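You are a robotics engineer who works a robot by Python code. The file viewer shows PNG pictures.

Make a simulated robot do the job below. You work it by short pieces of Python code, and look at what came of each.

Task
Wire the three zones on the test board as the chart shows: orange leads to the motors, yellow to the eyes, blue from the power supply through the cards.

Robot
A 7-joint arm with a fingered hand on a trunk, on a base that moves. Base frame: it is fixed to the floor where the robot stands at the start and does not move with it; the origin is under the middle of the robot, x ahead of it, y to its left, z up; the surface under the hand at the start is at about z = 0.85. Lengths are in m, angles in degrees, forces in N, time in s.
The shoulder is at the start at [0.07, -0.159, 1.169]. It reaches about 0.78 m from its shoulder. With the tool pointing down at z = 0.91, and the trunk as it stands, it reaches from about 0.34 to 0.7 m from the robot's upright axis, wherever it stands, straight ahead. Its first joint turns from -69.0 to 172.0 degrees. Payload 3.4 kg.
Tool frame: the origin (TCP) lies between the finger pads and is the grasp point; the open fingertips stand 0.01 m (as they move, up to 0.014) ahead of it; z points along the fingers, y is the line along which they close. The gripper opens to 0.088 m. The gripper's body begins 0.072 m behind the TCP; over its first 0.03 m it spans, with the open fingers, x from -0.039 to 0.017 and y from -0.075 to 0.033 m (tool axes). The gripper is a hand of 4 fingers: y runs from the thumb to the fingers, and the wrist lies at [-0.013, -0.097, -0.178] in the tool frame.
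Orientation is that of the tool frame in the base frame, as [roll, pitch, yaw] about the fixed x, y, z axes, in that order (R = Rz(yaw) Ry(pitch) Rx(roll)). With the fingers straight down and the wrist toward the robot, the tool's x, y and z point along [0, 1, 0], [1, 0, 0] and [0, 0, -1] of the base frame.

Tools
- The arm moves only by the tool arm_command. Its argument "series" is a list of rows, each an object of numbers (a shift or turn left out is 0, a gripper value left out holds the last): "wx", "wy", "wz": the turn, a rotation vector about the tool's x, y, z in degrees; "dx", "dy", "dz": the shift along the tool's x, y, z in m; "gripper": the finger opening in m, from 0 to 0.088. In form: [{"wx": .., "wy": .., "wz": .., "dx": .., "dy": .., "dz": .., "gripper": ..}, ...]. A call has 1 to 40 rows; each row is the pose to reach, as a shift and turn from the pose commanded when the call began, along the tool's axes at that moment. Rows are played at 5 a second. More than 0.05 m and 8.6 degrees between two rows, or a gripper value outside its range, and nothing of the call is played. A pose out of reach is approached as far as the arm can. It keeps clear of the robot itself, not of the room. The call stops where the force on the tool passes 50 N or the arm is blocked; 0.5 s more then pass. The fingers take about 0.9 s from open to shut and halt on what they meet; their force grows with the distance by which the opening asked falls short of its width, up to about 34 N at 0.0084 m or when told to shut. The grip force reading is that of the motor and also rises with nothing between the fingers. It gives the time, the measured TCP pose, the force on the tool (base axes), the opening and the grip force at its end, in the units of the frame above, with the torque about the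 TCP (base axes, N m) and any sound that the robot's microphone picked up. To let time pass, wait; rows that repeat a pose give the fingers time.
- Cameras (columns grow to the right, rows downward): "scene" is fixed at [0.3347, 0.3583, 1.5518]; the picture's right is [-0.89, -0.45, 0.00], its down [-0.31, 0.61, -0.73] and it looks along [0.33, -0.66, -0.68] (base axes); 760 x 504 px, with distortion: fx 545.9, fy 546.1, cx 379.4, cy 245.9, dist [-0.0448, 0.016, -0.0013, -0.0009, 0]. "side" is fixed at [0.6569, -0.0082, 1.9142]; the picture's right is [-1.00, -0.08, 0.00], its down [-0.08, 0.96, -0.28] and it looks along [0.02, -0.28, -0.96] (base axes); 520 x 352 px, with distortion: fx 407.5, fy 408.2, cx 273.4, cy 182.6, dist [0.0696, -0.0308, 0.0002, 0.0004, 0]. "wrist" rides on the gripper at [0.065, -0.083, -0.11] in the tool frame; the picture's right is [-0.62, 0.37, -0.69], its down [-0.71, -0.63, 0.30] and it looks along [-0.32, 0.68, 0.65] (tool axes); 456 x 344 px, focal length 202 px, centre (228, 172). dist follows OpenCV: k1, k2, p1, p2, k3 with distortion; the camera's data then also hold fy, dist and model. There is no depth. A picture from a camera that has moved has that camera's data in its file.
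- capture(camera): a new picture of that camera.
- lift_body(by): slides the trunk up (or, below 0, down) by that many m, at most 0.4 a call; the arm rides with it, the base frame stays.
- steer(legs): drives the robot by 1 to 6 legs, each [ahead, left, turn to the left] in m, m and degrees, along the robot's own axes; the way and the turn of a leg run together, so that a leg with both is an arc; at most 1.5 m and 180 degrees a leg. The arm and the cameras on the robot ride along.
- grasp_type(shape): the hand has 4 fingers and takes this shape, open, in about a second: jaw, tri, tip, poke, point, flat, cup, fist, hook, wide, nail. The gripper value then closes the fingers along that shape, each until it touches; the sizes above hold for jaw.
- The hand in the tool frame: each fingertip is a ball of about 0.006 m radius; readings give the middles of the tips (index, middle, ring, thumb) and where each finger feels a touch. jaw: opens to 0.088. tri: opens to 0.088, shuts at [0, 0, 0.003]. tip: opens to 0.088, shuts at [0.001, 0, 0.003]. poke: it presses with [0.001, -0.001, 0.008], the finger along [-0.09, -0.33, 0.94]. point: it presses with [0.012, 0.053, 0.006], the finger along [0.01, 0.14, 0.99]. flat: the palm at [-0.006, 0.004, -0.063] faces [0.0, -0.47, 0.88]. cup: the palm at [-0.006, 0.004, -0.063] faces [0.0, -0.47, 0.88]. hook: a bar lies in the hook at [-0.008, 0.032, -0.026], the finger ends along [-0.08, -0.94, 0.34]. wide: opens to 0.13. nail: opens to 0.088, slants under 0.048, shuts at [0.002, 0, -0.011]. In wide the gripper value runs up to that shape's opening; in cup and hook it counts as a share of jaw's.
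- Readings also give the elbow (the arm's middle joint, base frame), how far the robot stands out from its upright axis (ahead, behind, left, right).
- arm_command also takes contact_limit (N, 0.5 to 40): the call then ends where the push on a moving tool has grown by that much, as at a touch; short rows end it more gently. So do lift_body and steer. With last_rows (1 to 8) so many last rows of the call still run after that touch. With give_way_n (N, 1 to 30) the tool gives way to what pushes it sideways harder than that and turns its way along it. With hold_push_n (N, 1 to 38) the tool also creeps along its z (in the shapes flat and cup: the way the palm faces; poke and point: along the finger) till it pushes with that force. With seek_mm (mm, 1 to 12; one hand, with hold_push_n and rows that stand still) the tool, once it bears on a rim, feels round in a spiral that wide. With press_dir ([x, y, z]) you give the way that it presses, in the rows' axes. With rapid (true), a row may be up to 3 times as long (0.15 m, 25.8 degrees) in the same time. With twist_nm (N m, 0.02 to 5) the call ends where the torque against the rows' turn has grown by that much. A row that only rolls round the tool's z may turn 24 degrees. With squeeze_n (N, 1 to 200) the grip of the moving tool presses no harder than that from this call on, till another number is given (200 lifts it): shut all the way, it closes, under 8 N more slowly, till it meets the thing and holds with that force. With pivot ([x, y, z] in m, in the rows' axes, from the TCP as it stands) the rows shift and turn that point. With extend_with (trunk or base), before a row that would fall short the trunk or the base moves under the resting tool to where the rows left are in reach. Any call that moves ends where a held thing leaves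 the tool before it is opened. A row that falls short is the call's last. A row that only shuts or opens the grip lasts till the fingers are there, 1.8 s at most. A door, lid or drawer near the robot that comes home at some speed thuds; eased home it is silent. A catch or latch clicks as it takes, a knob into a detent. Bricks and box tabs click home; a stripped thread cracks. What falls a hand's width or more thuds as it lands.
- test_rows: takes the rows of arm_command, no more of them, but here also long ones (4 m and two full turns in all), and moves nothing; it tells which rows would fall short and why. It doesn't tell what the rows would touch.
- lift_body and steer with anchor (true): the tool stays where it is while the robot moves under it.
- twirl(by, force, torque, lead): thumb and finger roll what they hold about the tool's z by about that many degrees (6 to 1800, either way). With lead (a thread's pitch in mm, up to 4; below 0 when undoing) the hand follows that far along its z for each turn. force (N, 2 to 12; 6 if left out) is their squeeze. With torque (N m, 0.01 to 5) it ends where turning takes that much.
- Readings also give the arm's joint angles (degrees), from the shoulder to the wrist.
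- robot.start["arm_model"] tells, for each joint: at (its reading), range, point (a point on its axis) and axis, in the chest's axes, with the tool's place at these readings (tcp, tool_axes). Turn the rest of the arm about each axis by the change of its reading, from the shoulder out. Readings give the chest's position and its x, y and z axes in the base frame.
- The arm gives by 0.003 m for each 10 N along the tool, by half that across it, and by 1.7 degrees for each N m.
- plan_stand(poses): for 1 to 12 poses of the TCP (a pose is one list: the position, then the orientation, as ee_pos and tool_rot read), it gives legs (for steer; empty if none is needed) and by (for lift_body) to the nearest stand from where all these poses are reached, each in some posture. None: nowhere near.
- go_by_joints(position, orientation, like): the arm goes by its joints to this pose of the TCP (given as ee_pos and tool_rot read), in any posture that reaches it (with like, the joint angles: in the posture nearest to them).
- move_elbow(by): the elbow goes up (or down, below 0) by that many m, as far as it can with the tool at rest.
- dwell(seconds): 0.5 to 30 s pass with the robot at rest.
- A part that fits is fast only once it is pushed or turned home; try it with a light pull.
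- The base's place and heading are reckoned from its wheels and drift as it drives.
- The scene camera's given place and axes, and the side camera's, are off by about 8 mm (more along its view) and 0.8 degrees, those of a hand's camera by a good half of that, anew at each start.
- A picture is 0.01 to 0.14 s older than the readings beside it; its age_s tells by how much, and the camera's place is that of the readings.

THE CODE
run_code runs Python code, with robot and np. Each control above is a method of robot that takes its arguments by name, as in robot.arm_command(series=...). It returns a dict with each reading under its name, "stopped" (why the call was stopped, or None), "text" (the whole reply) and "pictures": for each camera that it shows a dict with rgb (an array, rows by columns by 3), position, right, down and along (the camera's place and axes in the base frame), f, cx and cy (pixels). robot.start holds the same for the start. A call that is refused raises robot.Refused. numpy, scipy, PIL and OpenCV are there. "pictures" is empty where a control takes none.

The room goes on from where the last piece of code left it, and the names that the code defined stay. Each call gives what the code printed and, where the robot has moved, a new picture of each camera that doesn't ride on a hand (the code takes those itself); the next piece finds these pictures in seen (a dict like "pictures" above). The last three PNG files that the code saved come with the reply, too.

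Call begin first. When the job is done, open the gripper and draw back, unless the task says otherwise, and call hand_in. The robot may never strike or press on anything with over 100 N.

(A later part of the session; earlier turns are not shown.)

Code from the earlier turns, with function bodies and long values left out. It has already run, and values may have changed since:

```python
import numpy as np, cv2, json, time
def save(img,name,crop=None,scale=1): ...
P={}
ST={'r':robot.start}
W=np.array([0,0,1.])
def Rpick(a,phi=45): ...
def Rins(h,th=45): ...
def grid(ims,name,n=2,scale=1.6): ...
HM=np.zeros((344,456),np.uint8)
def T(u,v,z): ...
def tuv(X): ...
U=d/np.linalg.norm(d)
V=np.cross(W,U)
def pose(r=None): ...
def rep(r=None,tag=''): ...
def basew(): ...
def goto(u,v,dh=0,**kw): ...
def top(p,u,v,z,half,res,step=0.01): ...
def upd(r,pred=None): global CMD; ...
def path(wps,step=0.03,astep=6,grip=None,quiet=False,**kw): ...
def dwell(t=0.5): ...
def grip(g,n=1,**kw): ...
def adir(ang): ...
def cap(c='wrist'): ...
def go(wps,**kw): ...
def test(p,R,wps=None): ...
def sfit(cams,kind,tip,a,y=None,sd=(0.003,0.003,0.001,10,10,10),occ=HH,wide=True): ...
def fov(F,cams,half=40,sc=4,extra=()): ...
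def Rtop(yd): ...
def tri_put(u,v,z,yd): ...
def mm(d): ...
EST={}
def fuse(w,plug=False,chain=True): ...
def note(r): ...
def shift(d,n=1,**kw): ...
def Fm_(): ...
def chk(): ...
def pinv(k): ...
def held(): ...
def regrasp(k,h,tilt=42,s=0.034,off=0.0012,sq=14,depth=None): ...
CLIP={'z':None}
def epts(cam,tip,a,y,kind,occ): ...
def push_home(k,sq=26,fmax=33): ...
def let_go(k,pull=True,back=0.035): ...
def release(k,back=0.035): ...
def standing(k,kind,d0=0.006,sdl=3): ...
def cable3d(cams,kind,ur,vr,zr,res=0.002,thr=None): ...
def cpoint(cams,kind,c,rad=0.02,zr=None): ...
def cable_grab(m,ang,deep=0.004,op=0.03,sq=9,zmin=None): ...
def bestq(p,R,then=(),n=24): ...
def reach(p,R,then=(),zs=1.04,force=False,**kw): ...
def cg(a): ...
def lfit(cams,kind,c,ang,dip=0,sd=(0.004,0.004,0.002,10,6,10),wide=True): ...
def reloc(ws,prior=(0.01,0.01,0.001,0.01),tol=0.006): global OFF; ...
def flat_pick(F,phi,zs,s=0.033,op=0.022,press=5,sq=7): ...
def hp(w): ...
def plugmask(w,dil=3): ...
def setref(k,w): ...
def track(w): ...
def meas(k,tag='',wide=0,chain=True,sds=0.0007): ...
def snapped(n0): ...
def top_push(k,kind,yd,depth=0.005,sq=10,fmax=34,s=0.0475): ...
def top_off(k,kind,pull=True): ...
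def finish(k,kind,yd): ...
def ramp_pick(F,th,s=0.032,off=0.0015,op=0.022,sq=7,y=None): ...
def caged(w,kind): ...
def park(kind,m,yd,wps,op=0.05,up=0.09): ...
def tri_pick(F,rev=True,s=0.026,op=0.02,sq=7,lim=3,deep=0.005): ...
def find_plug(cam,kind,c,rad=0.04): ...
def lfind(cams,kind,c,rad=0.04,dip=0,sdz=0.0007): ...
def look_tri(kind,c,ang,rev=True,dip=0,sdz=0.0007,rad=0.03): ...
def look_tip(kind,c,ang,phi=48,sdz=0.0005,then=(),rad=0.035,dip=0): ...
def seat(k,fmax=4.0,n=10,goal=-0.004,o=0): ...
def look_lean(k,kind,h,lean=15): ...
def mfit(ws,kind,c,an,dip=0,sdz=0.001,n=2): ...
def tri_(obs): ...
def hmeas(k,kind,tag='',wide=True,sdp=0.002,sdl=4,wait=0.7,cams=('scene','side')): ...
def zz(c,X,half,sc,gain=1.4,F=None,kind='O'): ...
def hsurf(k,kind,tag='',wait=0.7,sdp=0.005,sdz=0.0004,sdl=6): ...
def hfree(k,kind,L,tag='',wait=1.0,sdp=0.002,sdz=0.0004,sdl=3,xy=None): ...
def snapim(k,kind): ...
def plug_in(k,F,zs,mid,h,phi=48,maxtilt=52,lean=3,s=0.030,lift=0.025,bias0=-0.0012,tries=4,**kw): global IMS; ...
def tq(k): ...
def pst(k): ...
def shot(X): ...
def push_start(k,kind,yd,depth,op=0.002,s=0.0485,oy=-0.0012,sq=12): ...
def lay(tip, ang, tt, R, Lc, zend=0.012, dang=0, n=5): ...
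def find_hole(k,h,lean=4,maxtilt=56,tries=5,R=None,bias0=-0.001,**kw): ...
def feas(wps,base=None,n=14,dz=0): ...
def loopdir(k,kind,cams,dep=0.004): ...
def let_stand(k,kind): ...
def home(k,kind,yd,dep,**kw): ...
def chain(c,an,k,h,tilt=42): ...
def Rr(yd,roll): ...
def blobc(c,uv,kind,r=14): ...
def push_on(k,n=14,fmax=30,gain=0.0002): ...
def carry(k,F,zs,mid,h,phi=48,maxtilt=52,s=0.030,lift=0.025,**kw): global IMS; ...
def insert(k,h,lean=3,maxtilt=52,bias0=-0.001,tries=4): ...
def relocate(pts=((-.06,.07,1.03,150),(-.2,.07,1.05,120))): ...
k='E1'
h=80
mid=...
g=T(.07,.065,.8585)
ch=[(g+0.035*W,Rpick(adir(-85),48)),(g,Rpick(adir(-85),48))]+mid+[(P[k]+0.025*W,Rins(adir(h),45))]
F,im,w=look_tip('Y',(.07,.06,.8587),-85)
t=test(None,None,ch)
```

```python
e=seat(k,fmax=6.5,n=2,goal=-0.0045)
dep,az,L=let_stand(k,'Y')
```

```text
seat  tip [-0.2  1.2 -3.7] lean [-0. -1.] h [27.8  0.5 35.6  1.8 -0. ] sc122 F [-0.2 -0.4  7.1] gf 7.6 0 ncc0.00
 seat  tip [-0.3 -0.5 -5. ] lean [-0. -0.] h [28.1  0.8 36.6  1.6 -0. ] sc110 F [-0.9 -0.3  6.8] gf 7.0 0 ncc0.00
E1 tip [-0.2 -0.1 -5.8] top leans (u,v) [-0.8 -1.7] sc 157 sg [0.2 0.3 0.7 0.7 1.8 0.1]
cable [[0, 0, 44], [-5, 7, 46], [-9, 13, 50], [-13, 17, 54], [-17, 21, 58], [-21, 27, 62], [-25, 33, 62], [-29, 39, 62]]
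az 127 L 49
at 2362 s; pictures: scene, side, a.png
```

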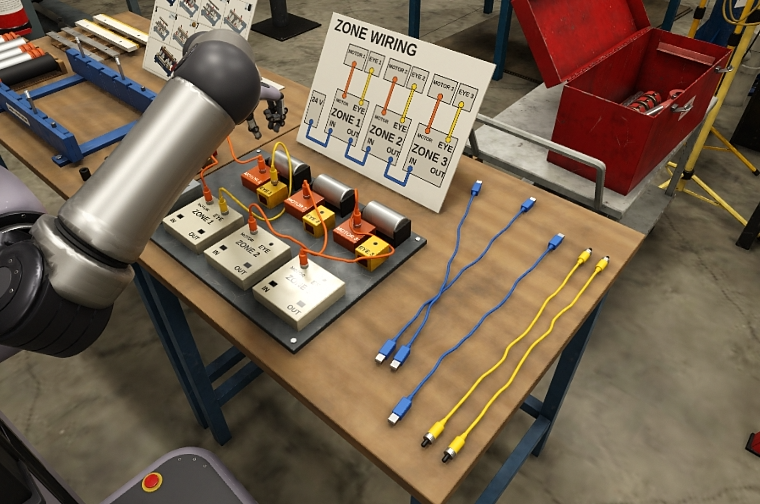

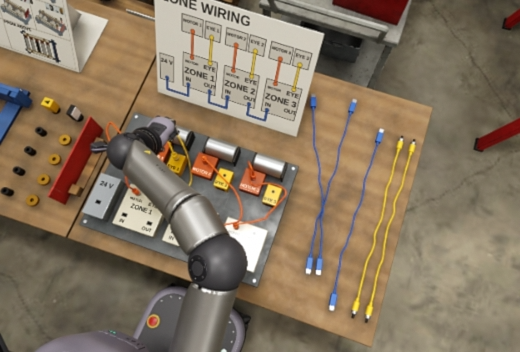

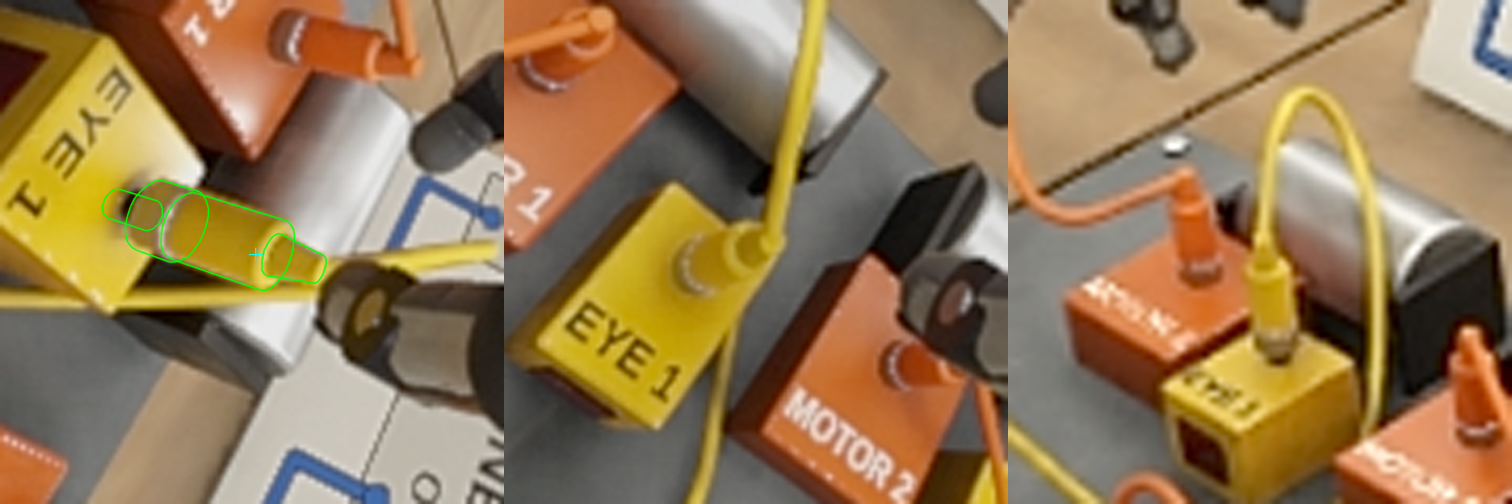

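```python
def ydfeas(k,yds):
    return [(yd,round(feas([(P[k]+0.11*W,Rtop(yd)),(P[k]+0.025*W,Rtop(yd))],None,16)[0])) for yd in yds]
o=ydfeas(k,(15,25,37,50,205,217,230));print(o)
```

```text
[(15, -9), (25, -9), (37, -9), (50, -9), (205, -9), (217, -9), (230, -9)]
at 2362 s; pictures: none, as the robot has not moved
```

```python
for base in [(-.35,-.32),(-.42,-.32),(-.5,-.32)]:
    print(base,[(yd,round(feas([(P[k]+0.11*W,Rtop(yd)),(P[k]+0.025*W,Rtop(yd))],base,14)[0])) for yd in (15,25,37,217)])
go([(T(-.2,.12,1.1),Rtop(100)),(T(-.03,.12,1.1),Rtop(100))],quiet=True)
goto(-.45,-.32)
relocate(((-.27,.1,1.08,90),(-.15,.07,1.05,120)))
```

```text
(-0.35, -0.32) [(15, 7), (25, 19), (37, 22), (217, 22)]
(-0.42, -0.32) [(15, 12), (25, 18), (37, 38), (217, 19)]
(-0.5, -0.32) [(15, 19), (25, 32), (37, 34), (217, 10)]
base [-0.458  -0.3203  0.    ] -107.71044896181554 None
reloc 10 rms 0.66 d [-1.8 -1.2  0.2] dyaw -0.08
base [-0.4606 -0.321   0.    ] -107.7930698154729
at 2371 s; pictures: scene, side
```

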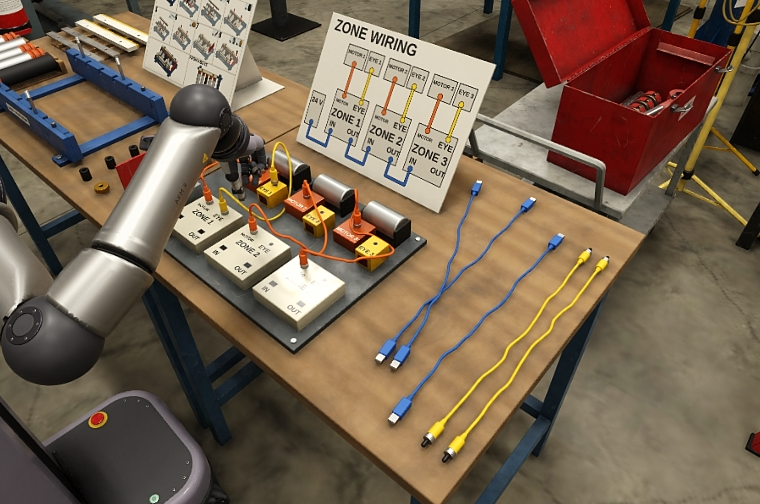

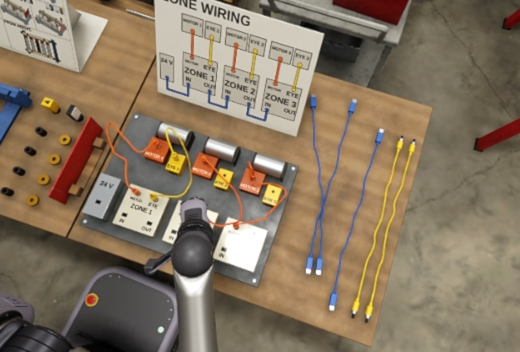

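```python
def push_start(k,kind,yd,depth,op=0.002,s=0.0485,oy=-0.0012,sq=12,aop=0.024):
    R=Rtop(yd);g=P[k]+(s-depth+0.003)*W+oy*R[:,1]
    reach(g+0.075*W,R,[(g-0.015*W,R)],zs=1.06)
    if ST['r']['shape']!='tri': upd(robot.grasp_type(shape='tri'))
    grip(aop,2);note(dwell(0.5));w=fuse(cap(),chain=False);shift((g-w['tool'][0])*[1,1,0]*0.9-0.05*W,5)
    r=shift(-(EST['p']-g)[2]*W,6,contact_limit=3)
    for i in range(4):
        note(dwell(0.5));w=fuse(cap());e=g-w['tool'][0]
        CLIP['z']=P[k][2]
        try: Fp=sfit([w],kind,P[k]-depth*W,-W,U,sd=(0.0012,0.0012,0.0005,1.5,1.5,3),occ=HM,wide=False)
        finally: CLIP['z']=None
        dp=(Fp['tip']-Fp['a']*0.03-P[k])*[1,1,0]
        if len(w['ks'])<2 and Fp['sc']>60: e=e+dp*0.7
        if np.linalg.norm(e*[1,1,.4])<0.0008 or i==3 or r['stopped']: break
        shift(e*0.8)
    print('  at plug',mm(e),'plug',mm(dp),'sc %.0f'%Fp['sc'],len(w['ks']),r['stopped'],ST['r'].get('touch'),np.round(Fm_(),1));ims=[zz(w,P[k]+0.03*W,40,4,F=Fp,kind=kind)]
    if r['stopped']: return False,ims
    note(grip(op,3,squeeze_n=sq));note(dwell(0.5));pst(k);ims.append(zz(cap(),P[k]+0.03*W,40,4));return True,ims
go([(T(-.2,.12,1.1),Rtop(90))],quiet=True)
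ok=home(k,'Y',27,dep)
```

```text
at plug [-0.5 -0.1  0.4] plug [-0.3 -0.4  0. ] sc 53 0 None None [-0.1 -0.2 -0.1]
  z 44.7 [-1.1 -0.7] [-0.1 -0.2  0.4] M [-10. -18. -20.] 0.8 tips y [7.9, 4.8, -4.4, -5.8] [[4, 5, 4], [-3, 4, 3], None, [0, -1, 3]]
  z 44.5 [-0.6  0. ] [0.5 0.1 3.6] M [ 10. -11. -10.] 0.4 tips y [6.5, 4.8, -6.3, -7.8] [[5, 4, 4], [-4, 4, 8], None, [0, -1, 4]]
  z 44.5 [ 0.6 -0.5] [ 0.3 -0.2  6.4] M [ 31. -45.  60.] 0.7 tips y [6.5, 4.1, -6.3, -7.8] [[4, 5, 3], [-6, 2, 8], None, [0, -3, 4]]
  z 41.5 [-0.1 -1. ] [ 0.1 -0.4  8.3] M [ 1. 16. 11.] 0.5 tips y [6.5, 3.7, -6.3, -7.8] [[4, 4, 5], [-6, 2, 8], None, [1, -2, 4]]
  z 41.8 [ 0.3 -0.3] [ 0.5 -0.8 10.9] M [ 60. -14. -10.] 0.4 tips y [6.5, 3.0, -6.3, -8.2] [[5, 5, 6], [-6, 1, 8], None, [0, -4, 5]]
   HEARD snap
  z 37.5 [0.1 0.4] [ 0.5 -1.   8.8] M [24. 26. 20.] 0.6 tips y [6.9, 3.0, -6.3, -8.2] [[5, 5, 6], [-6, 1, 8], None, [0, -4, 5]]
SNAP
  z 37.2 [-0.  -0.9] [ 0.3 -0.9 11.7] M [-30. -25.   0.] 0.8 tips y [6.4, 3.0, -6.3, -8.2] [[5, 6, 7], [-6, 1, 6], None, [0, -4, 5]]
   pull [-0.6 -0.7 -4. ]
E1 tip [ 0.1  0.2 -6.2] top leans (u,v) [0.4 1.6] sc 89 sg [0.3 0.2 0.8 0.8 0.5 0.1]
home True ['E1', 'M1', 'M2', 'M3', 'Z1E', 'Z1M', 'Z2M', 'Z3M']
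at 2406 s; pictures: scene, side, a.png
```

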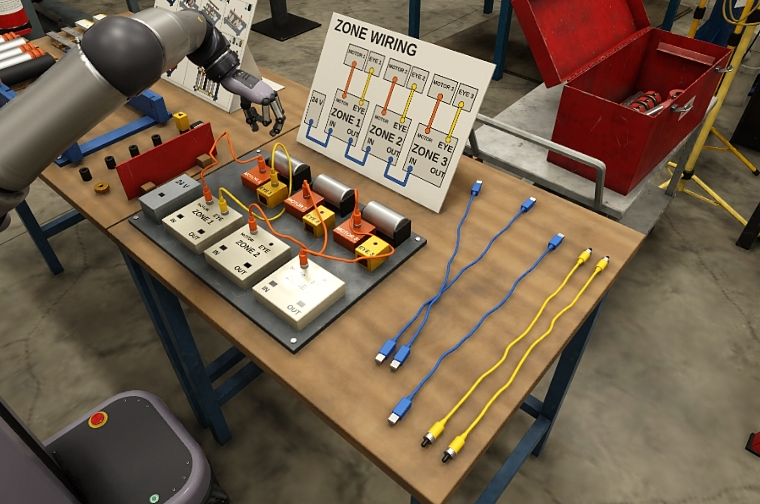

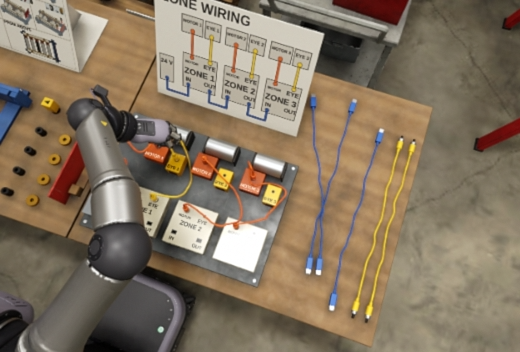

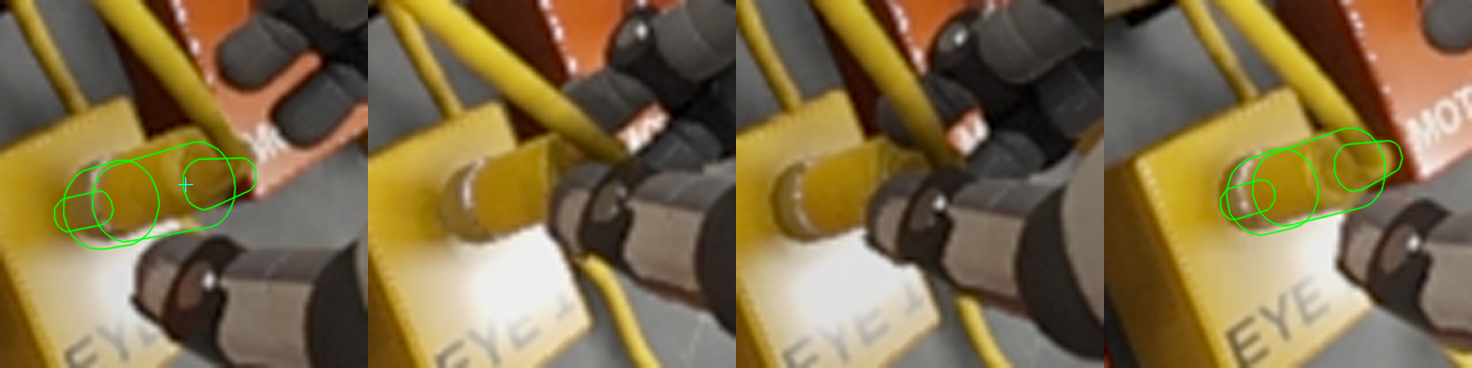

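```python
go([(T(-.3,.15,1.1),Rtop(60)),(T(-.3,.12,1.1),Rtop(110))],quiet=True)
goto(-.27,-.32)
relocate(((-.04,.08,1.06,150),(-.17,.07,1.07,120)))
w1=fuse(cap(),chain=False);go([(T(-.07,.16,1.06),Rtop(170))],quiet=True);dwell(0.5);w2=fuse(cap(),chain=False);s=cap('scene');sd=cap('side')
grid([top(w2,-.15,.17,.91,.12,.0005,.02),top(s,-.15,.17,.91,.12,.0005,.02),top(w1,-.15,.17,.91,.12,.0005,.02)],'a.png',3,1.05)
save(s['rgb'],'b.png',(190,130,430,300),4)
```

```text
base [-0.269  -0.3202  0.    ] -107.5930698154729 None
reloc 12 rms 0.35 d [3.2 1.8 0.2] dyaw 0.07
base [-0.2652 -0.3185  0.    ] -107.52409126097521
at 2420 s; pictures: scene, side, a.png, b.png
```

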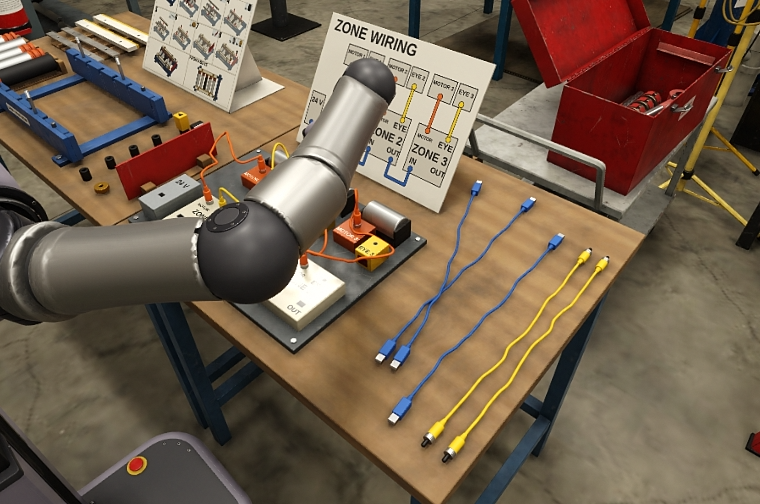

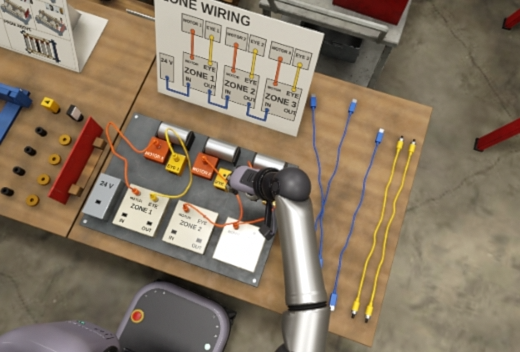

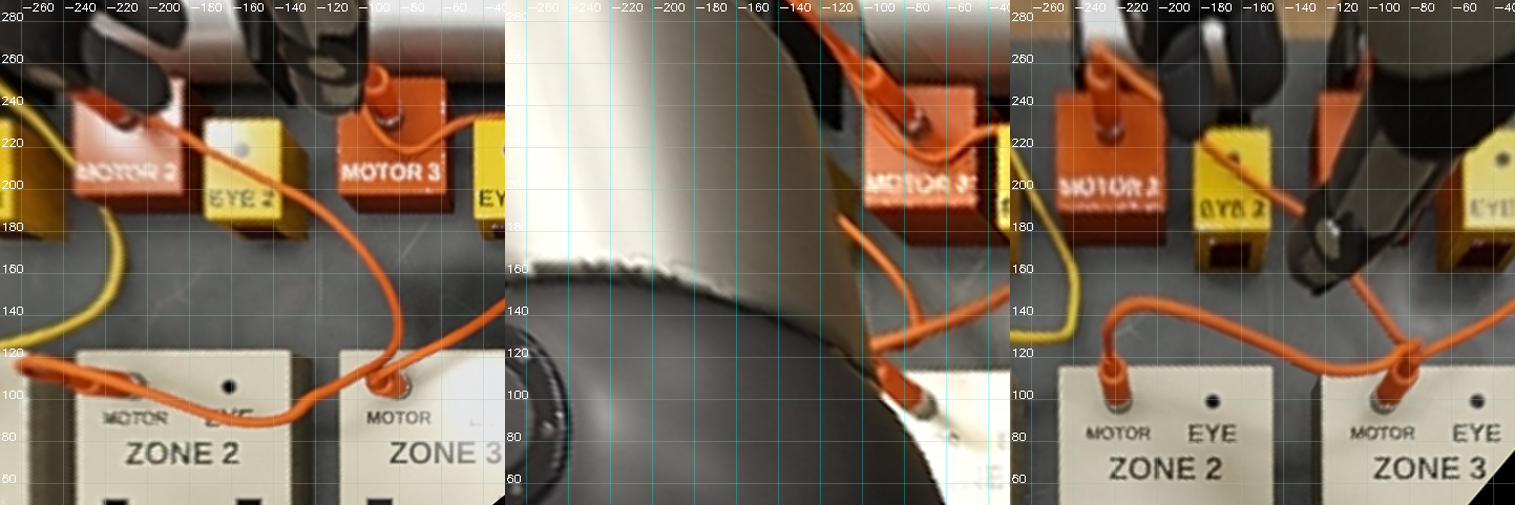

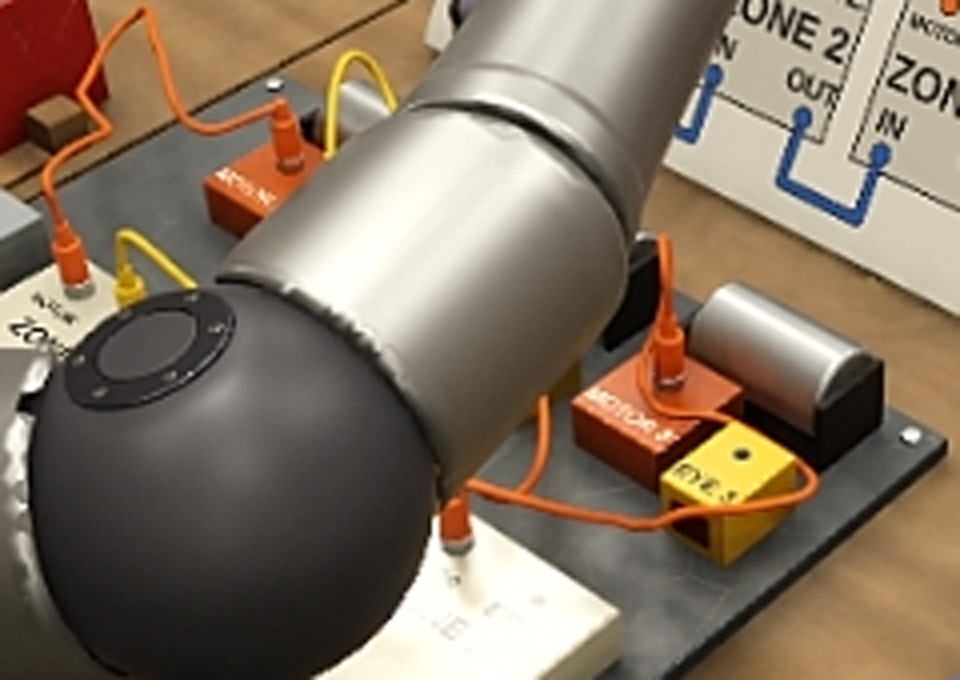

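```python
m,t=cpoint([w1,w2,s,sd],'O',(-.093,.16,.905),0.012,(.87,.94))
an=np.degrees(np.arctan2(t[1],t[0]));yd=an+90;print(yd)
A=T(-.222,.18,.935)
def arc(m,yd0,yd1,end,r=0.135,n=5):
    p0=T(*m);a0=np.arctan2(p0[2]-A[2],(p0-A)@U);e=T(*end);a1=np.arctan2(e[2]-A[2],(e-A)@U)%(2*np.pi);r0=np.hypot(p0[2]-A[2],(p0-A)@U);r1=np.hypot(e[2]-A[2],(e-A)@U);o=[]
    for i in range(1,n+1):
        f=i/n;a=a0+(a1-a0)*f;rr=r0+(r1-r0)*f+(r-(r0+r1)/2)*np.sin(np.pi*f);v=((p0-A)@V)*(1-f)+((e-A)@V)*f;o.append((A+U*rr*np.cos(a)+W*rr*np.sin(a)+V*v,Rtop(yd0+(yd1-yd0)*f)))
    return o
wps=[(T(m[0],m[1],m[2]+0.025),Rtop(yd))]+arc(m,yd,180,(-.36,.185,.955),0.14,6)
print([np.round(tuv(p),3).tolist() for p,_ in wps]);print(test(None,None,[(T(*m)+0.04*W,Rtop(yd)),(T(*m),Rtop(yd))]+wps)[:250])
```

```text
cable at [-0.0925  0.1596  0.8911] ang 120 slope -11 spread [1.1 2.8 8.1] max 1.09
209.88265704191446
[[-0.092, 0.16, 0.916], [-0.087, 0.164, 0.966], [-0.123, 0.168, 1.033], [-0.189, 0.172, 1.071], [-0.266, 0.177, 1.068], [-0.329, 0.181, 1.025], [-0.36, 0.185, 0.955]]
every row is in reach
at 2420 s; pictures: scene, side
```

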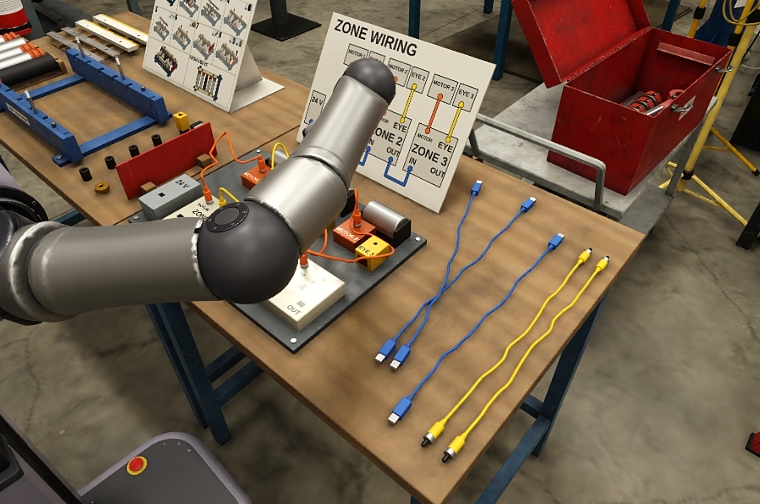

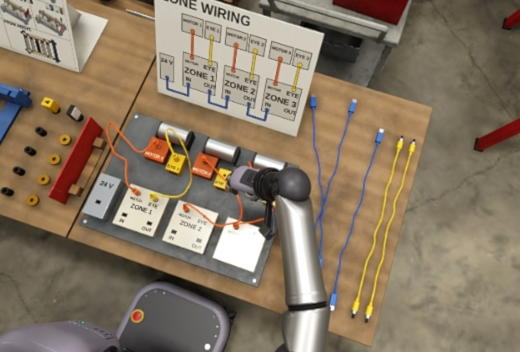

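```python
def drop_cable(op=0.055,side=0.012,up=0.09):
    note(grip(op,4));p,R=pose();shift(side*R[:,1]+0.004*W,2);shift(up*W,8);note(dwell(0.5))
A=T(-.222,.195,.935)
wps=[(T(m[0],m[1],m[2]+0.025),Rtop(yd))]+arc(m,yd,180,(-.36,.2,.955),0.128,6)
wps=[(p+0.01*V*(0<i<6),R) for i,(p,R) in enumerate(wps)]
R,w=cable_grab(m,yd,deep=0.005,op=0.024);r=path(wps[:1],step=0.02,contact_limit=3.5,quiet=True);w=cap();n=caged(w,'O');print('cable px',n)
ims=[cv2.resize(w['rgb'],(530,400))]
if n>25:
    r=path(wps[1:],step=0.02,contact_limit=3.5);ims.append(cv2.resize(cap()['rgb'],(530,400)))
    if not r['stopped']: drop_cable();ims.append(cv2.resize(cap()['rgb'],(530,400)))
grid(ims,'a.png',3,0.95)
```

```text
grab [-0.0928  0.1604  0.8877] None 0.0001
cable px 161
 t 2444.3 uvz [-0.3572  0.202   0.9544] Fuvw [0.4 0.2 0.3] w 0.0001 gf 9.1 q [105  12  65  73 -38 -48 -54]   {}
at 2450 s; pictures: scene, side, a.png
```

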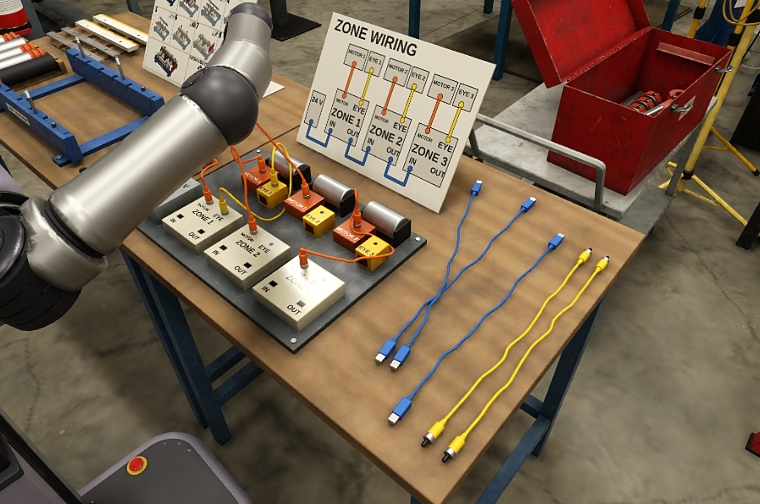

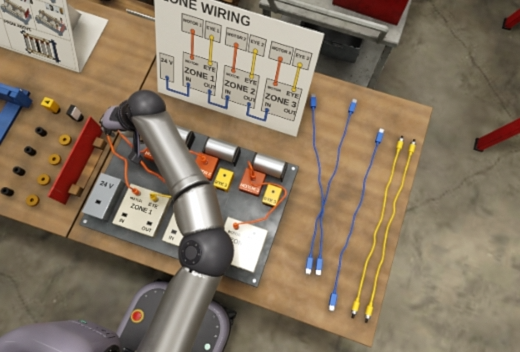

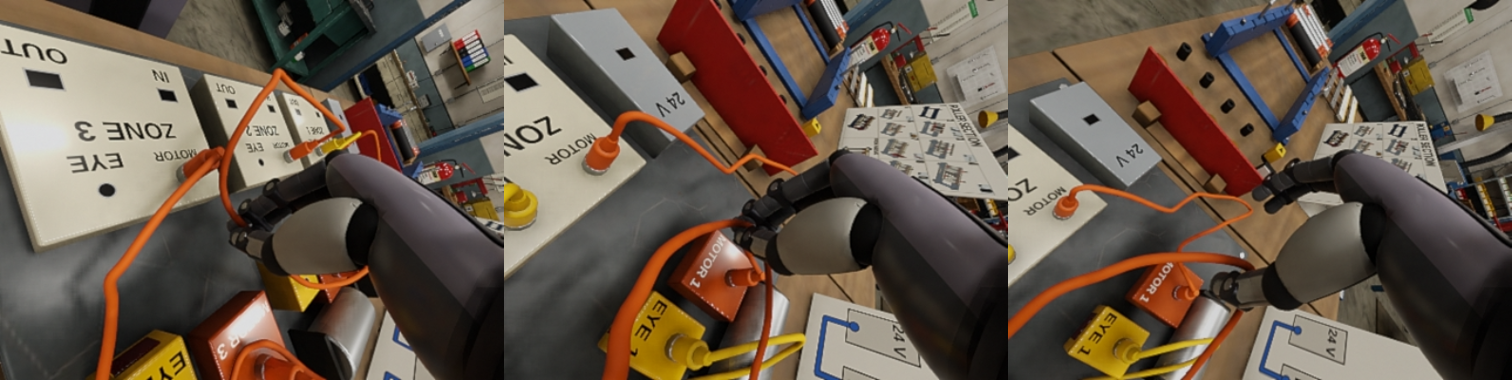

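```python
print(Fm_());ims=[]
shift(-0.06*W,5);shift(0.035*U,4);note(dwell(0.5));ims.append(cv2.resize(cap()['rgb'],(530,400)))
shift(0.05*W,5);note(dwell(0.5));ims.append(cv2.resize(cap()['rgb'],(530,400)));print(Fm_())
grid(ims,'a.png',2,1.3)
```

```text
[ 1.5028  0.0762 -1.57  ]
[ 0.1226  0.1561 -0.18  ]
at 2455 s; pictures: scene, side, a.png
```

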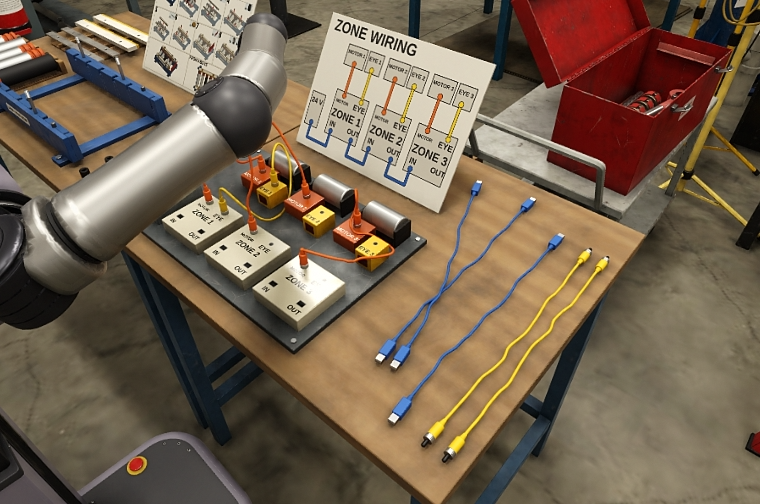

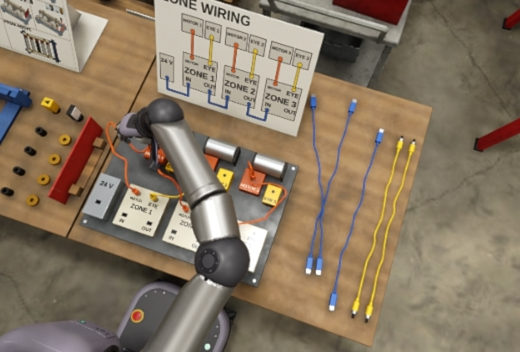

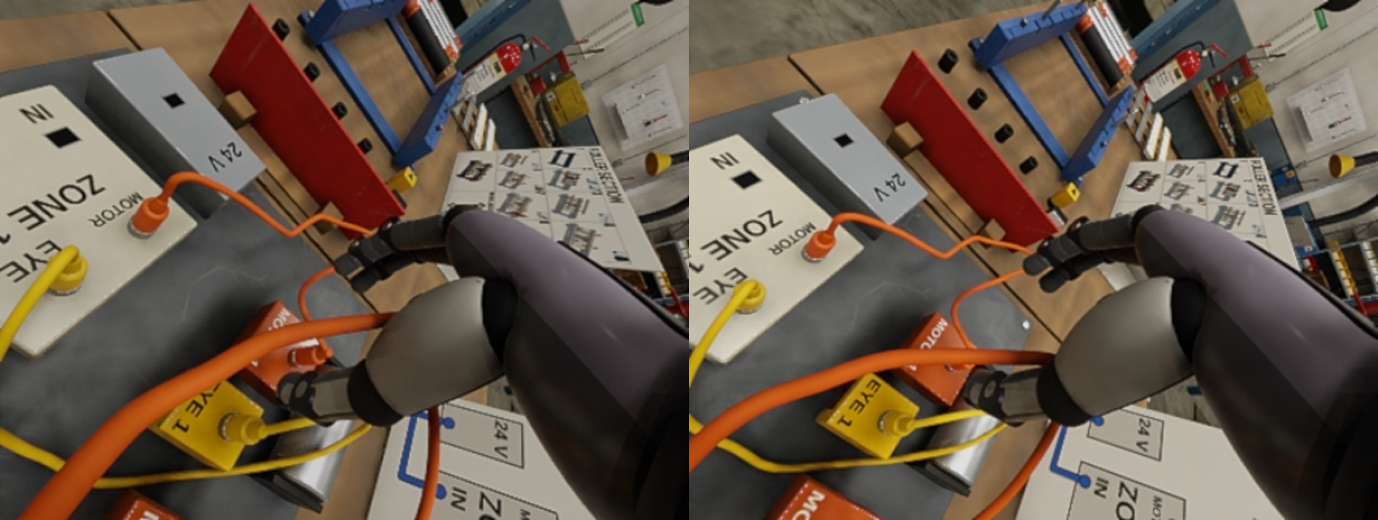

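```python
ims=[]
shift(0.04*U+0.035*W,6,contact_limit=2);note(dwell(0.5));ims.append(cv2.resize(cap()['rgb'],(530,400)));print(Fm_())
shift(0.03*U+0.06*W,6,contact_limit=2);note(dwell(0.5));ims.append(cv2.resize(cap()['rgb'],(530,400)));print(Fm_());rep()
grid(ims,'a.png',2,1.3)
```

```text
[-0.0953  0.1242 -0.2   ]
[-0.4129 -0.4463  0.11  ]
 t 2462.0 uvz [-0.2657  0.2009  1.1351] Fuvw [-0.2 -0.2  0. ] w 0.0558 gf 0.1 q [121  24  72  69 -33 -73 -54]   {'mean force': [0.49, 0.36, 0.11]}
at 2462 s; pictures: scene, side, a.png
```

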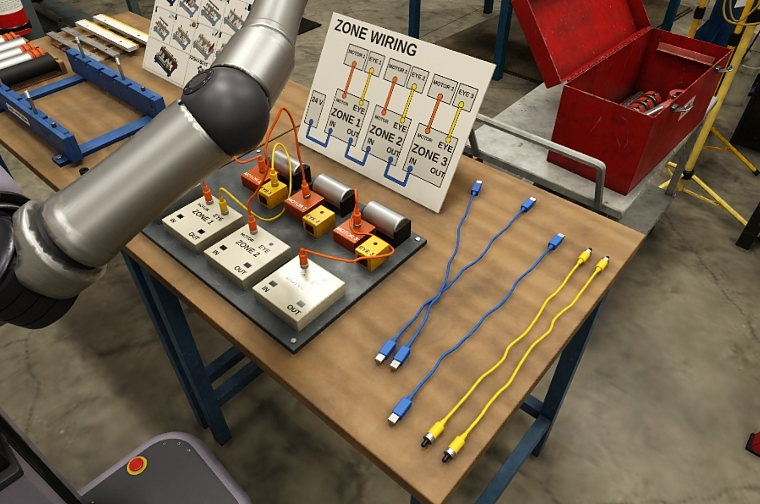

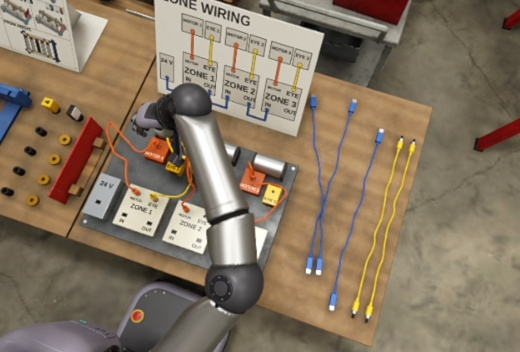

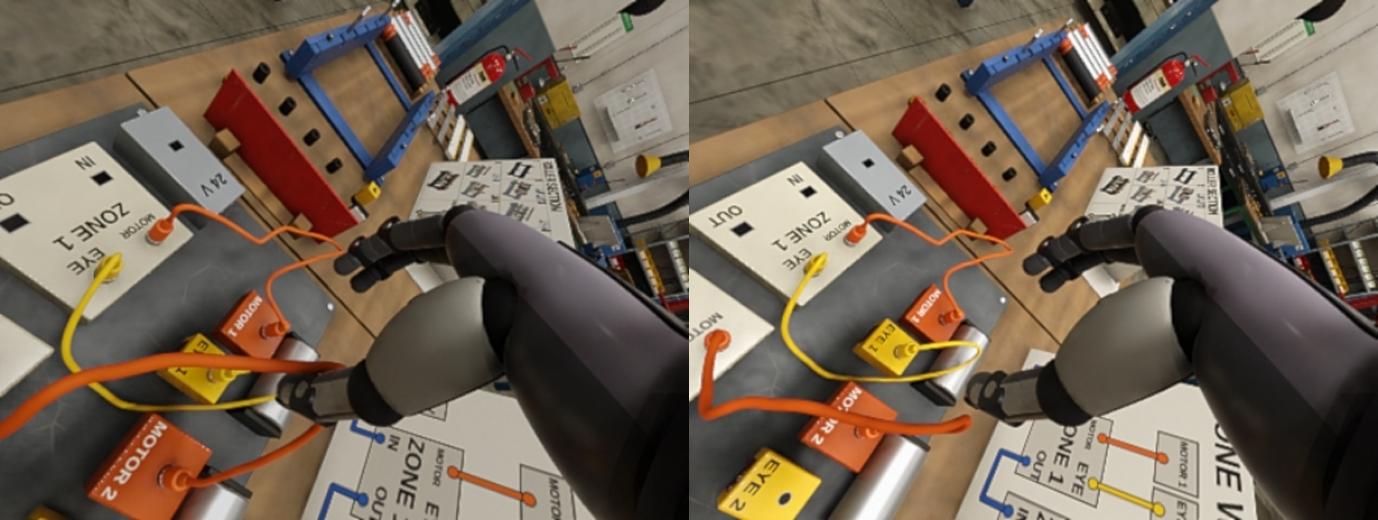

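```python
go([(T(-.2,.05,1.17),Rtop(170)),(T(.05,.03,1.08),Rtop(170))],quiet=True)
s=cap('scene');save(s['rgb'],'b.png',(150,80,430,300),3.5)
upd(robot.grasp_type(shape='tri'));grip(0.02,2)
g=T(.258,.022,.8585);R=Rtop(180)
up=[(T(.258,.04,.92),Rr(175,0)),(T(.25,.08,1.0),Rr(140,5)),(T(.24,.14,1.12),Rr(105,22)),(T(.22,.19,1.25),Rr(100,30)),(T(.19,.15,1.35),Rr(100,30))]
dn=[(T(.047,.0,1.345),Rr(100,30)),(T(.03,.12,1.27),Rr(100,28)),(T(-.03,.12,1.17),Rr(108,20)),(T(-.12,.07,1.05),Rr(122,8)),(T(-.2,.05,.94),Rtop(125))]
for base in (None,(-.2,-.32),(-.15,-.32)): print(base,feas([(g+0.05*W,R),(g,R)]+up+dn,base,20)[0])
```

```text
None 0.5818636057643403
(-0.2, -0.32) 1.7191029913054479
(-0.15, -0.32) 3.8965829414168525
at 2469 s; pictures: scene, side, b.png
```

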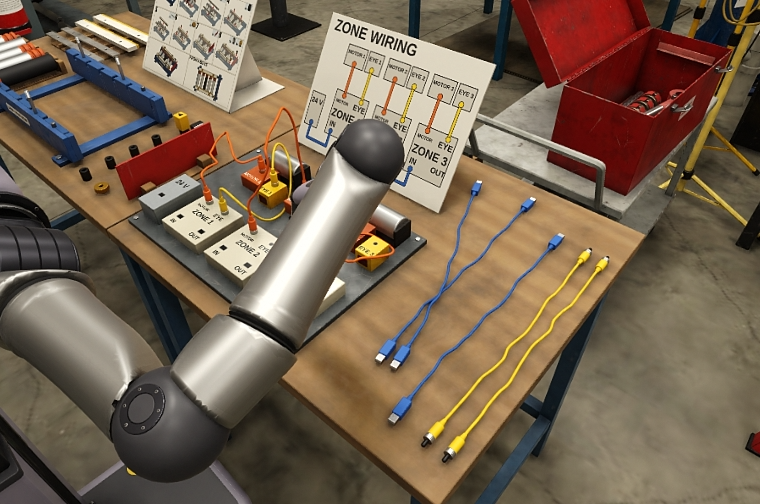

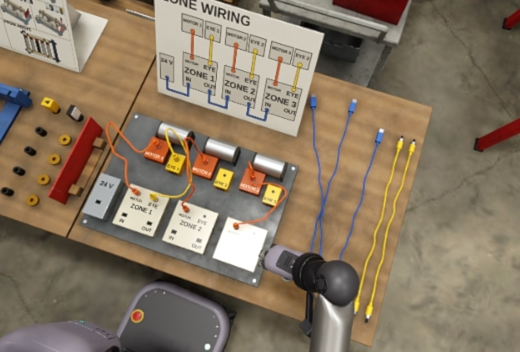

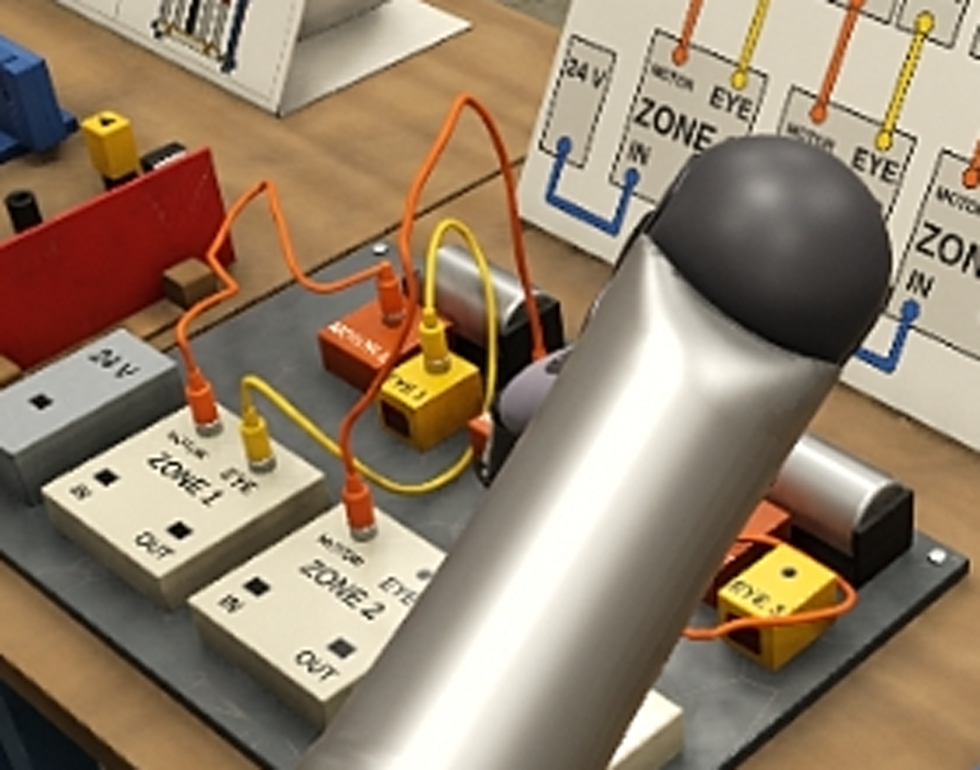

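```python
goto(-.19,-.32)
relocate(((.04,.07,1.04,170),(-.06,.04,1.05,140)))
reach(g+0.09*W,R,[(g,R)]+up+dn,grip=0.02)
F,im,w=look_tri('Y',(.258,.022,.8587),-90,rev=False);save(im,'a.png',None,1.3)
t=test(None,None,[(g,R)]+up+dn);print(t[:250])
if t.startswith('every') and F['sc']>100:
    tri_pick(F,rev=False,s=0.027,op=0.019,sq=9)
    if held():
        go(up[:1],step=0.012,quiet=True);print(ST['r'].get('touch'))
        go(up[1:],step=0.02,quiet=True);dwell(1.5);rep()
```

```text
base [-0.1887 -0.3203  0.    ] -107.82409126097521 None
reloc 9 rms 0.11 d [-0.5 -0.8  0.1] dyaw -0.15
base [-0.1902 -0.3211  0.    ] -107.96968785911146
found [338.13    0.257   0.023 270.   ]
Y centre [0.2581 0.021  0.8588] ang/dip [-90.1   0.1] y [-1.  0.  0.] sc 208 sg [0.4 0.2 0.6 0.9 1.6 0.1]
every row is in reach
down -1.2 [None, None, None, [0.0027, -0.0191, 0.0104]] [-0.1, -0.6, -0.1]
 t 2484.0 uvz [0.2577 0.0234 0.8614] Fuvw [ 0.3 -0.4  0.6] w 0.0087 gf 8.2 q [ 123   81   31   73  -41  -80 -117]   {'mean force': [-0.07, 0.34, 1.58], 'touch': [[0.0066, 0.0067, 0.0043], [-0.0086, 0.0068, 0.003], None, [-0.0004, -0.0081, 0.0032]]}
[[0.007, 0.0066, 0.004], [-0.0079, 0.007, 0.0026], None, [-0.0001, -0.0069, 0.0027]]
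 t 2493.2 uvz [0.1896 0.1505 1.3499] Fuvw [-0.  -0.4 -1.1] w 0.0085 gf 9.3 q [155  71  71  80 -74 -69  -1]   {'mean force': [0.07, 0.02, -0.43], 'touch': [[0.0083, 0.0058, 0.003], [-0.007, 0.0067, 0.0044], None, [-0.0005, -0.0075, 0.0035]]}
at 2493 s; pictures: scene, side, a.png
```

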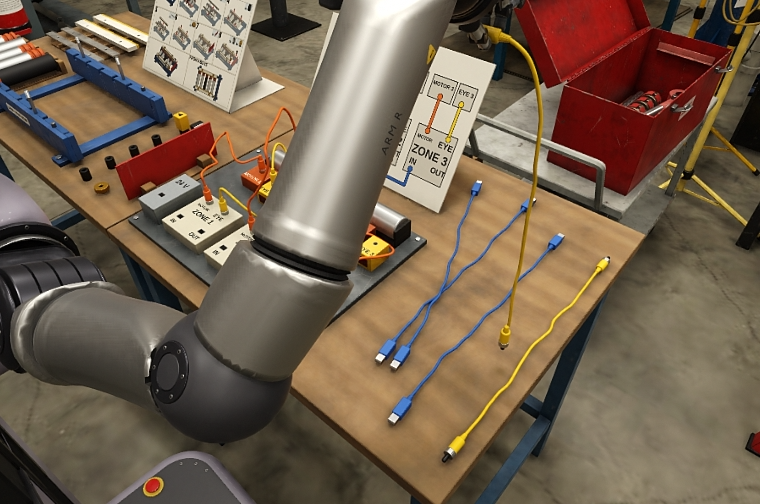

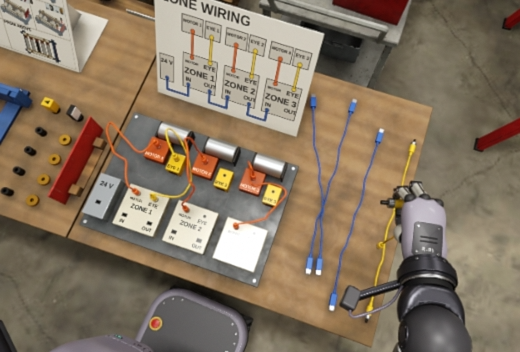

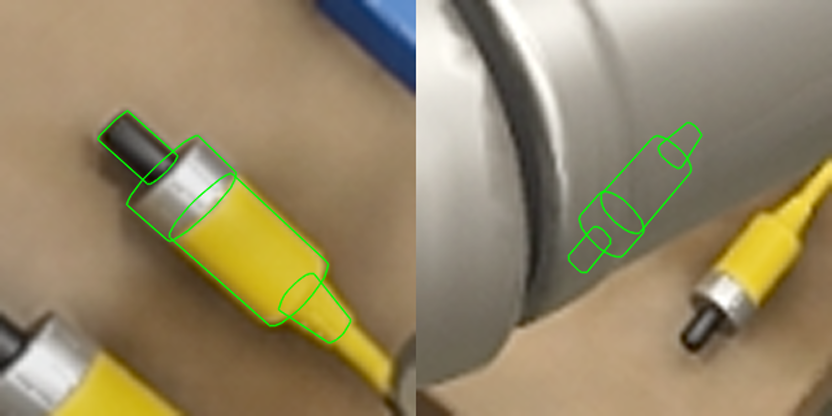

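```python
R=Rr(100,30);p0=T(.04,-.005,1.3194)
go([(p0+0.028*W,R)],step=0.012,quiet=True);dwell(3);ims=[cap('scene')['rgb'][100:440,120:520]]
go([(p0+0.002*W,R),(p0+0.04*V-0.02*W,R),(p0+0.09*V-0.05*W-0.005*U,R)],step=0.008,quiet=True);ims.append(cap('scene')['rgb'][100:440,120:520])
go([(T(.0,.12,1.2),Rr(104,24)),(T(-.06,.10,1.12),Rr(112,14)),(T(-.14,.06,1.03),Rr(122,6)),(T(-.195,.05,.95),Rtop(125))],step=0.015,quiet=True);ims.append(cap('scene')['rgb'][100:440,120:520])
grid(ims,'a.png',3,1.25)
```

```text
at 2516 s; pictures: scene, side, a.png
```

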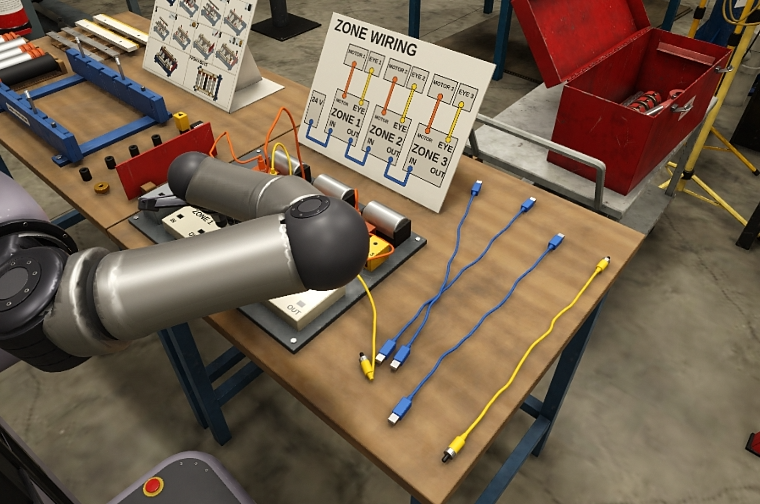

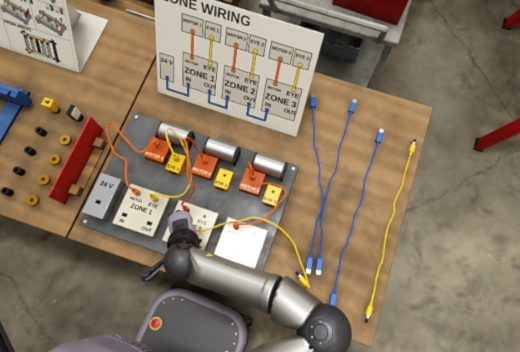

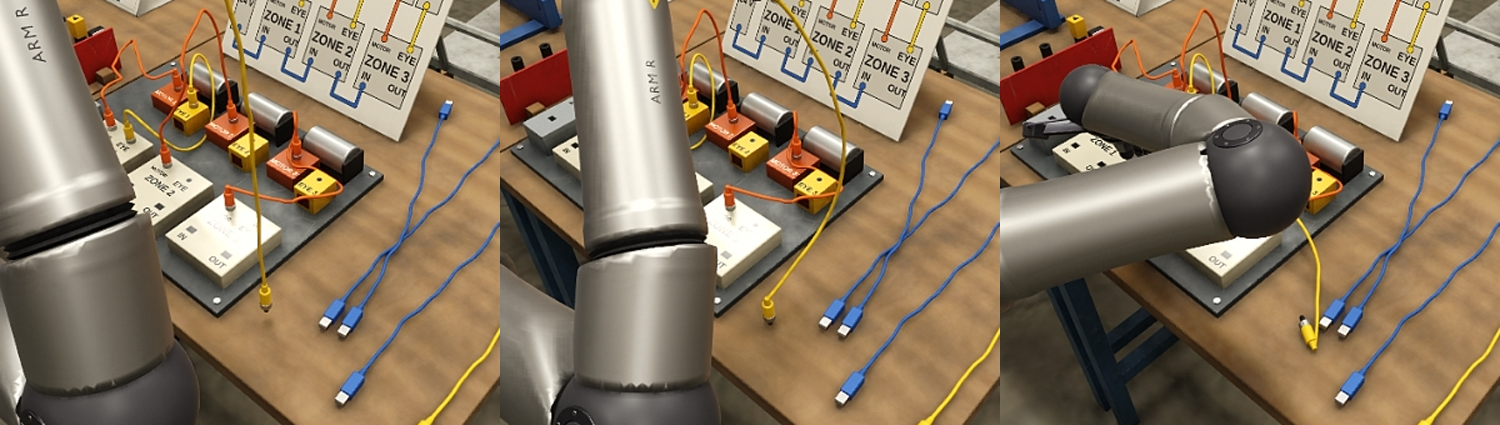

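```python
tri_put(-.192,.055,.8912,122)
dwell(0.5);w=fuse(cap(),chain=False);F=lfind([w],'Y',(-.195,.053,.8987),0.03,2,0.001);save(w['rgb'],'b.png',None,1.7);save(fov(F,[w]),'a.png',None,1.3)
```

```text
found [321.355  -0.201   0.051 222.   ]
Y centre [-0.2018  0.0501  0.8977] ang/dip [-140.3    0.5] y [-0.64  0.77  0.  ] sc 191 sg [0.2 0.5 0.9 1.  1.9 0.1]
at 2521 s; pictures: scene, side, b.png, a.png
```

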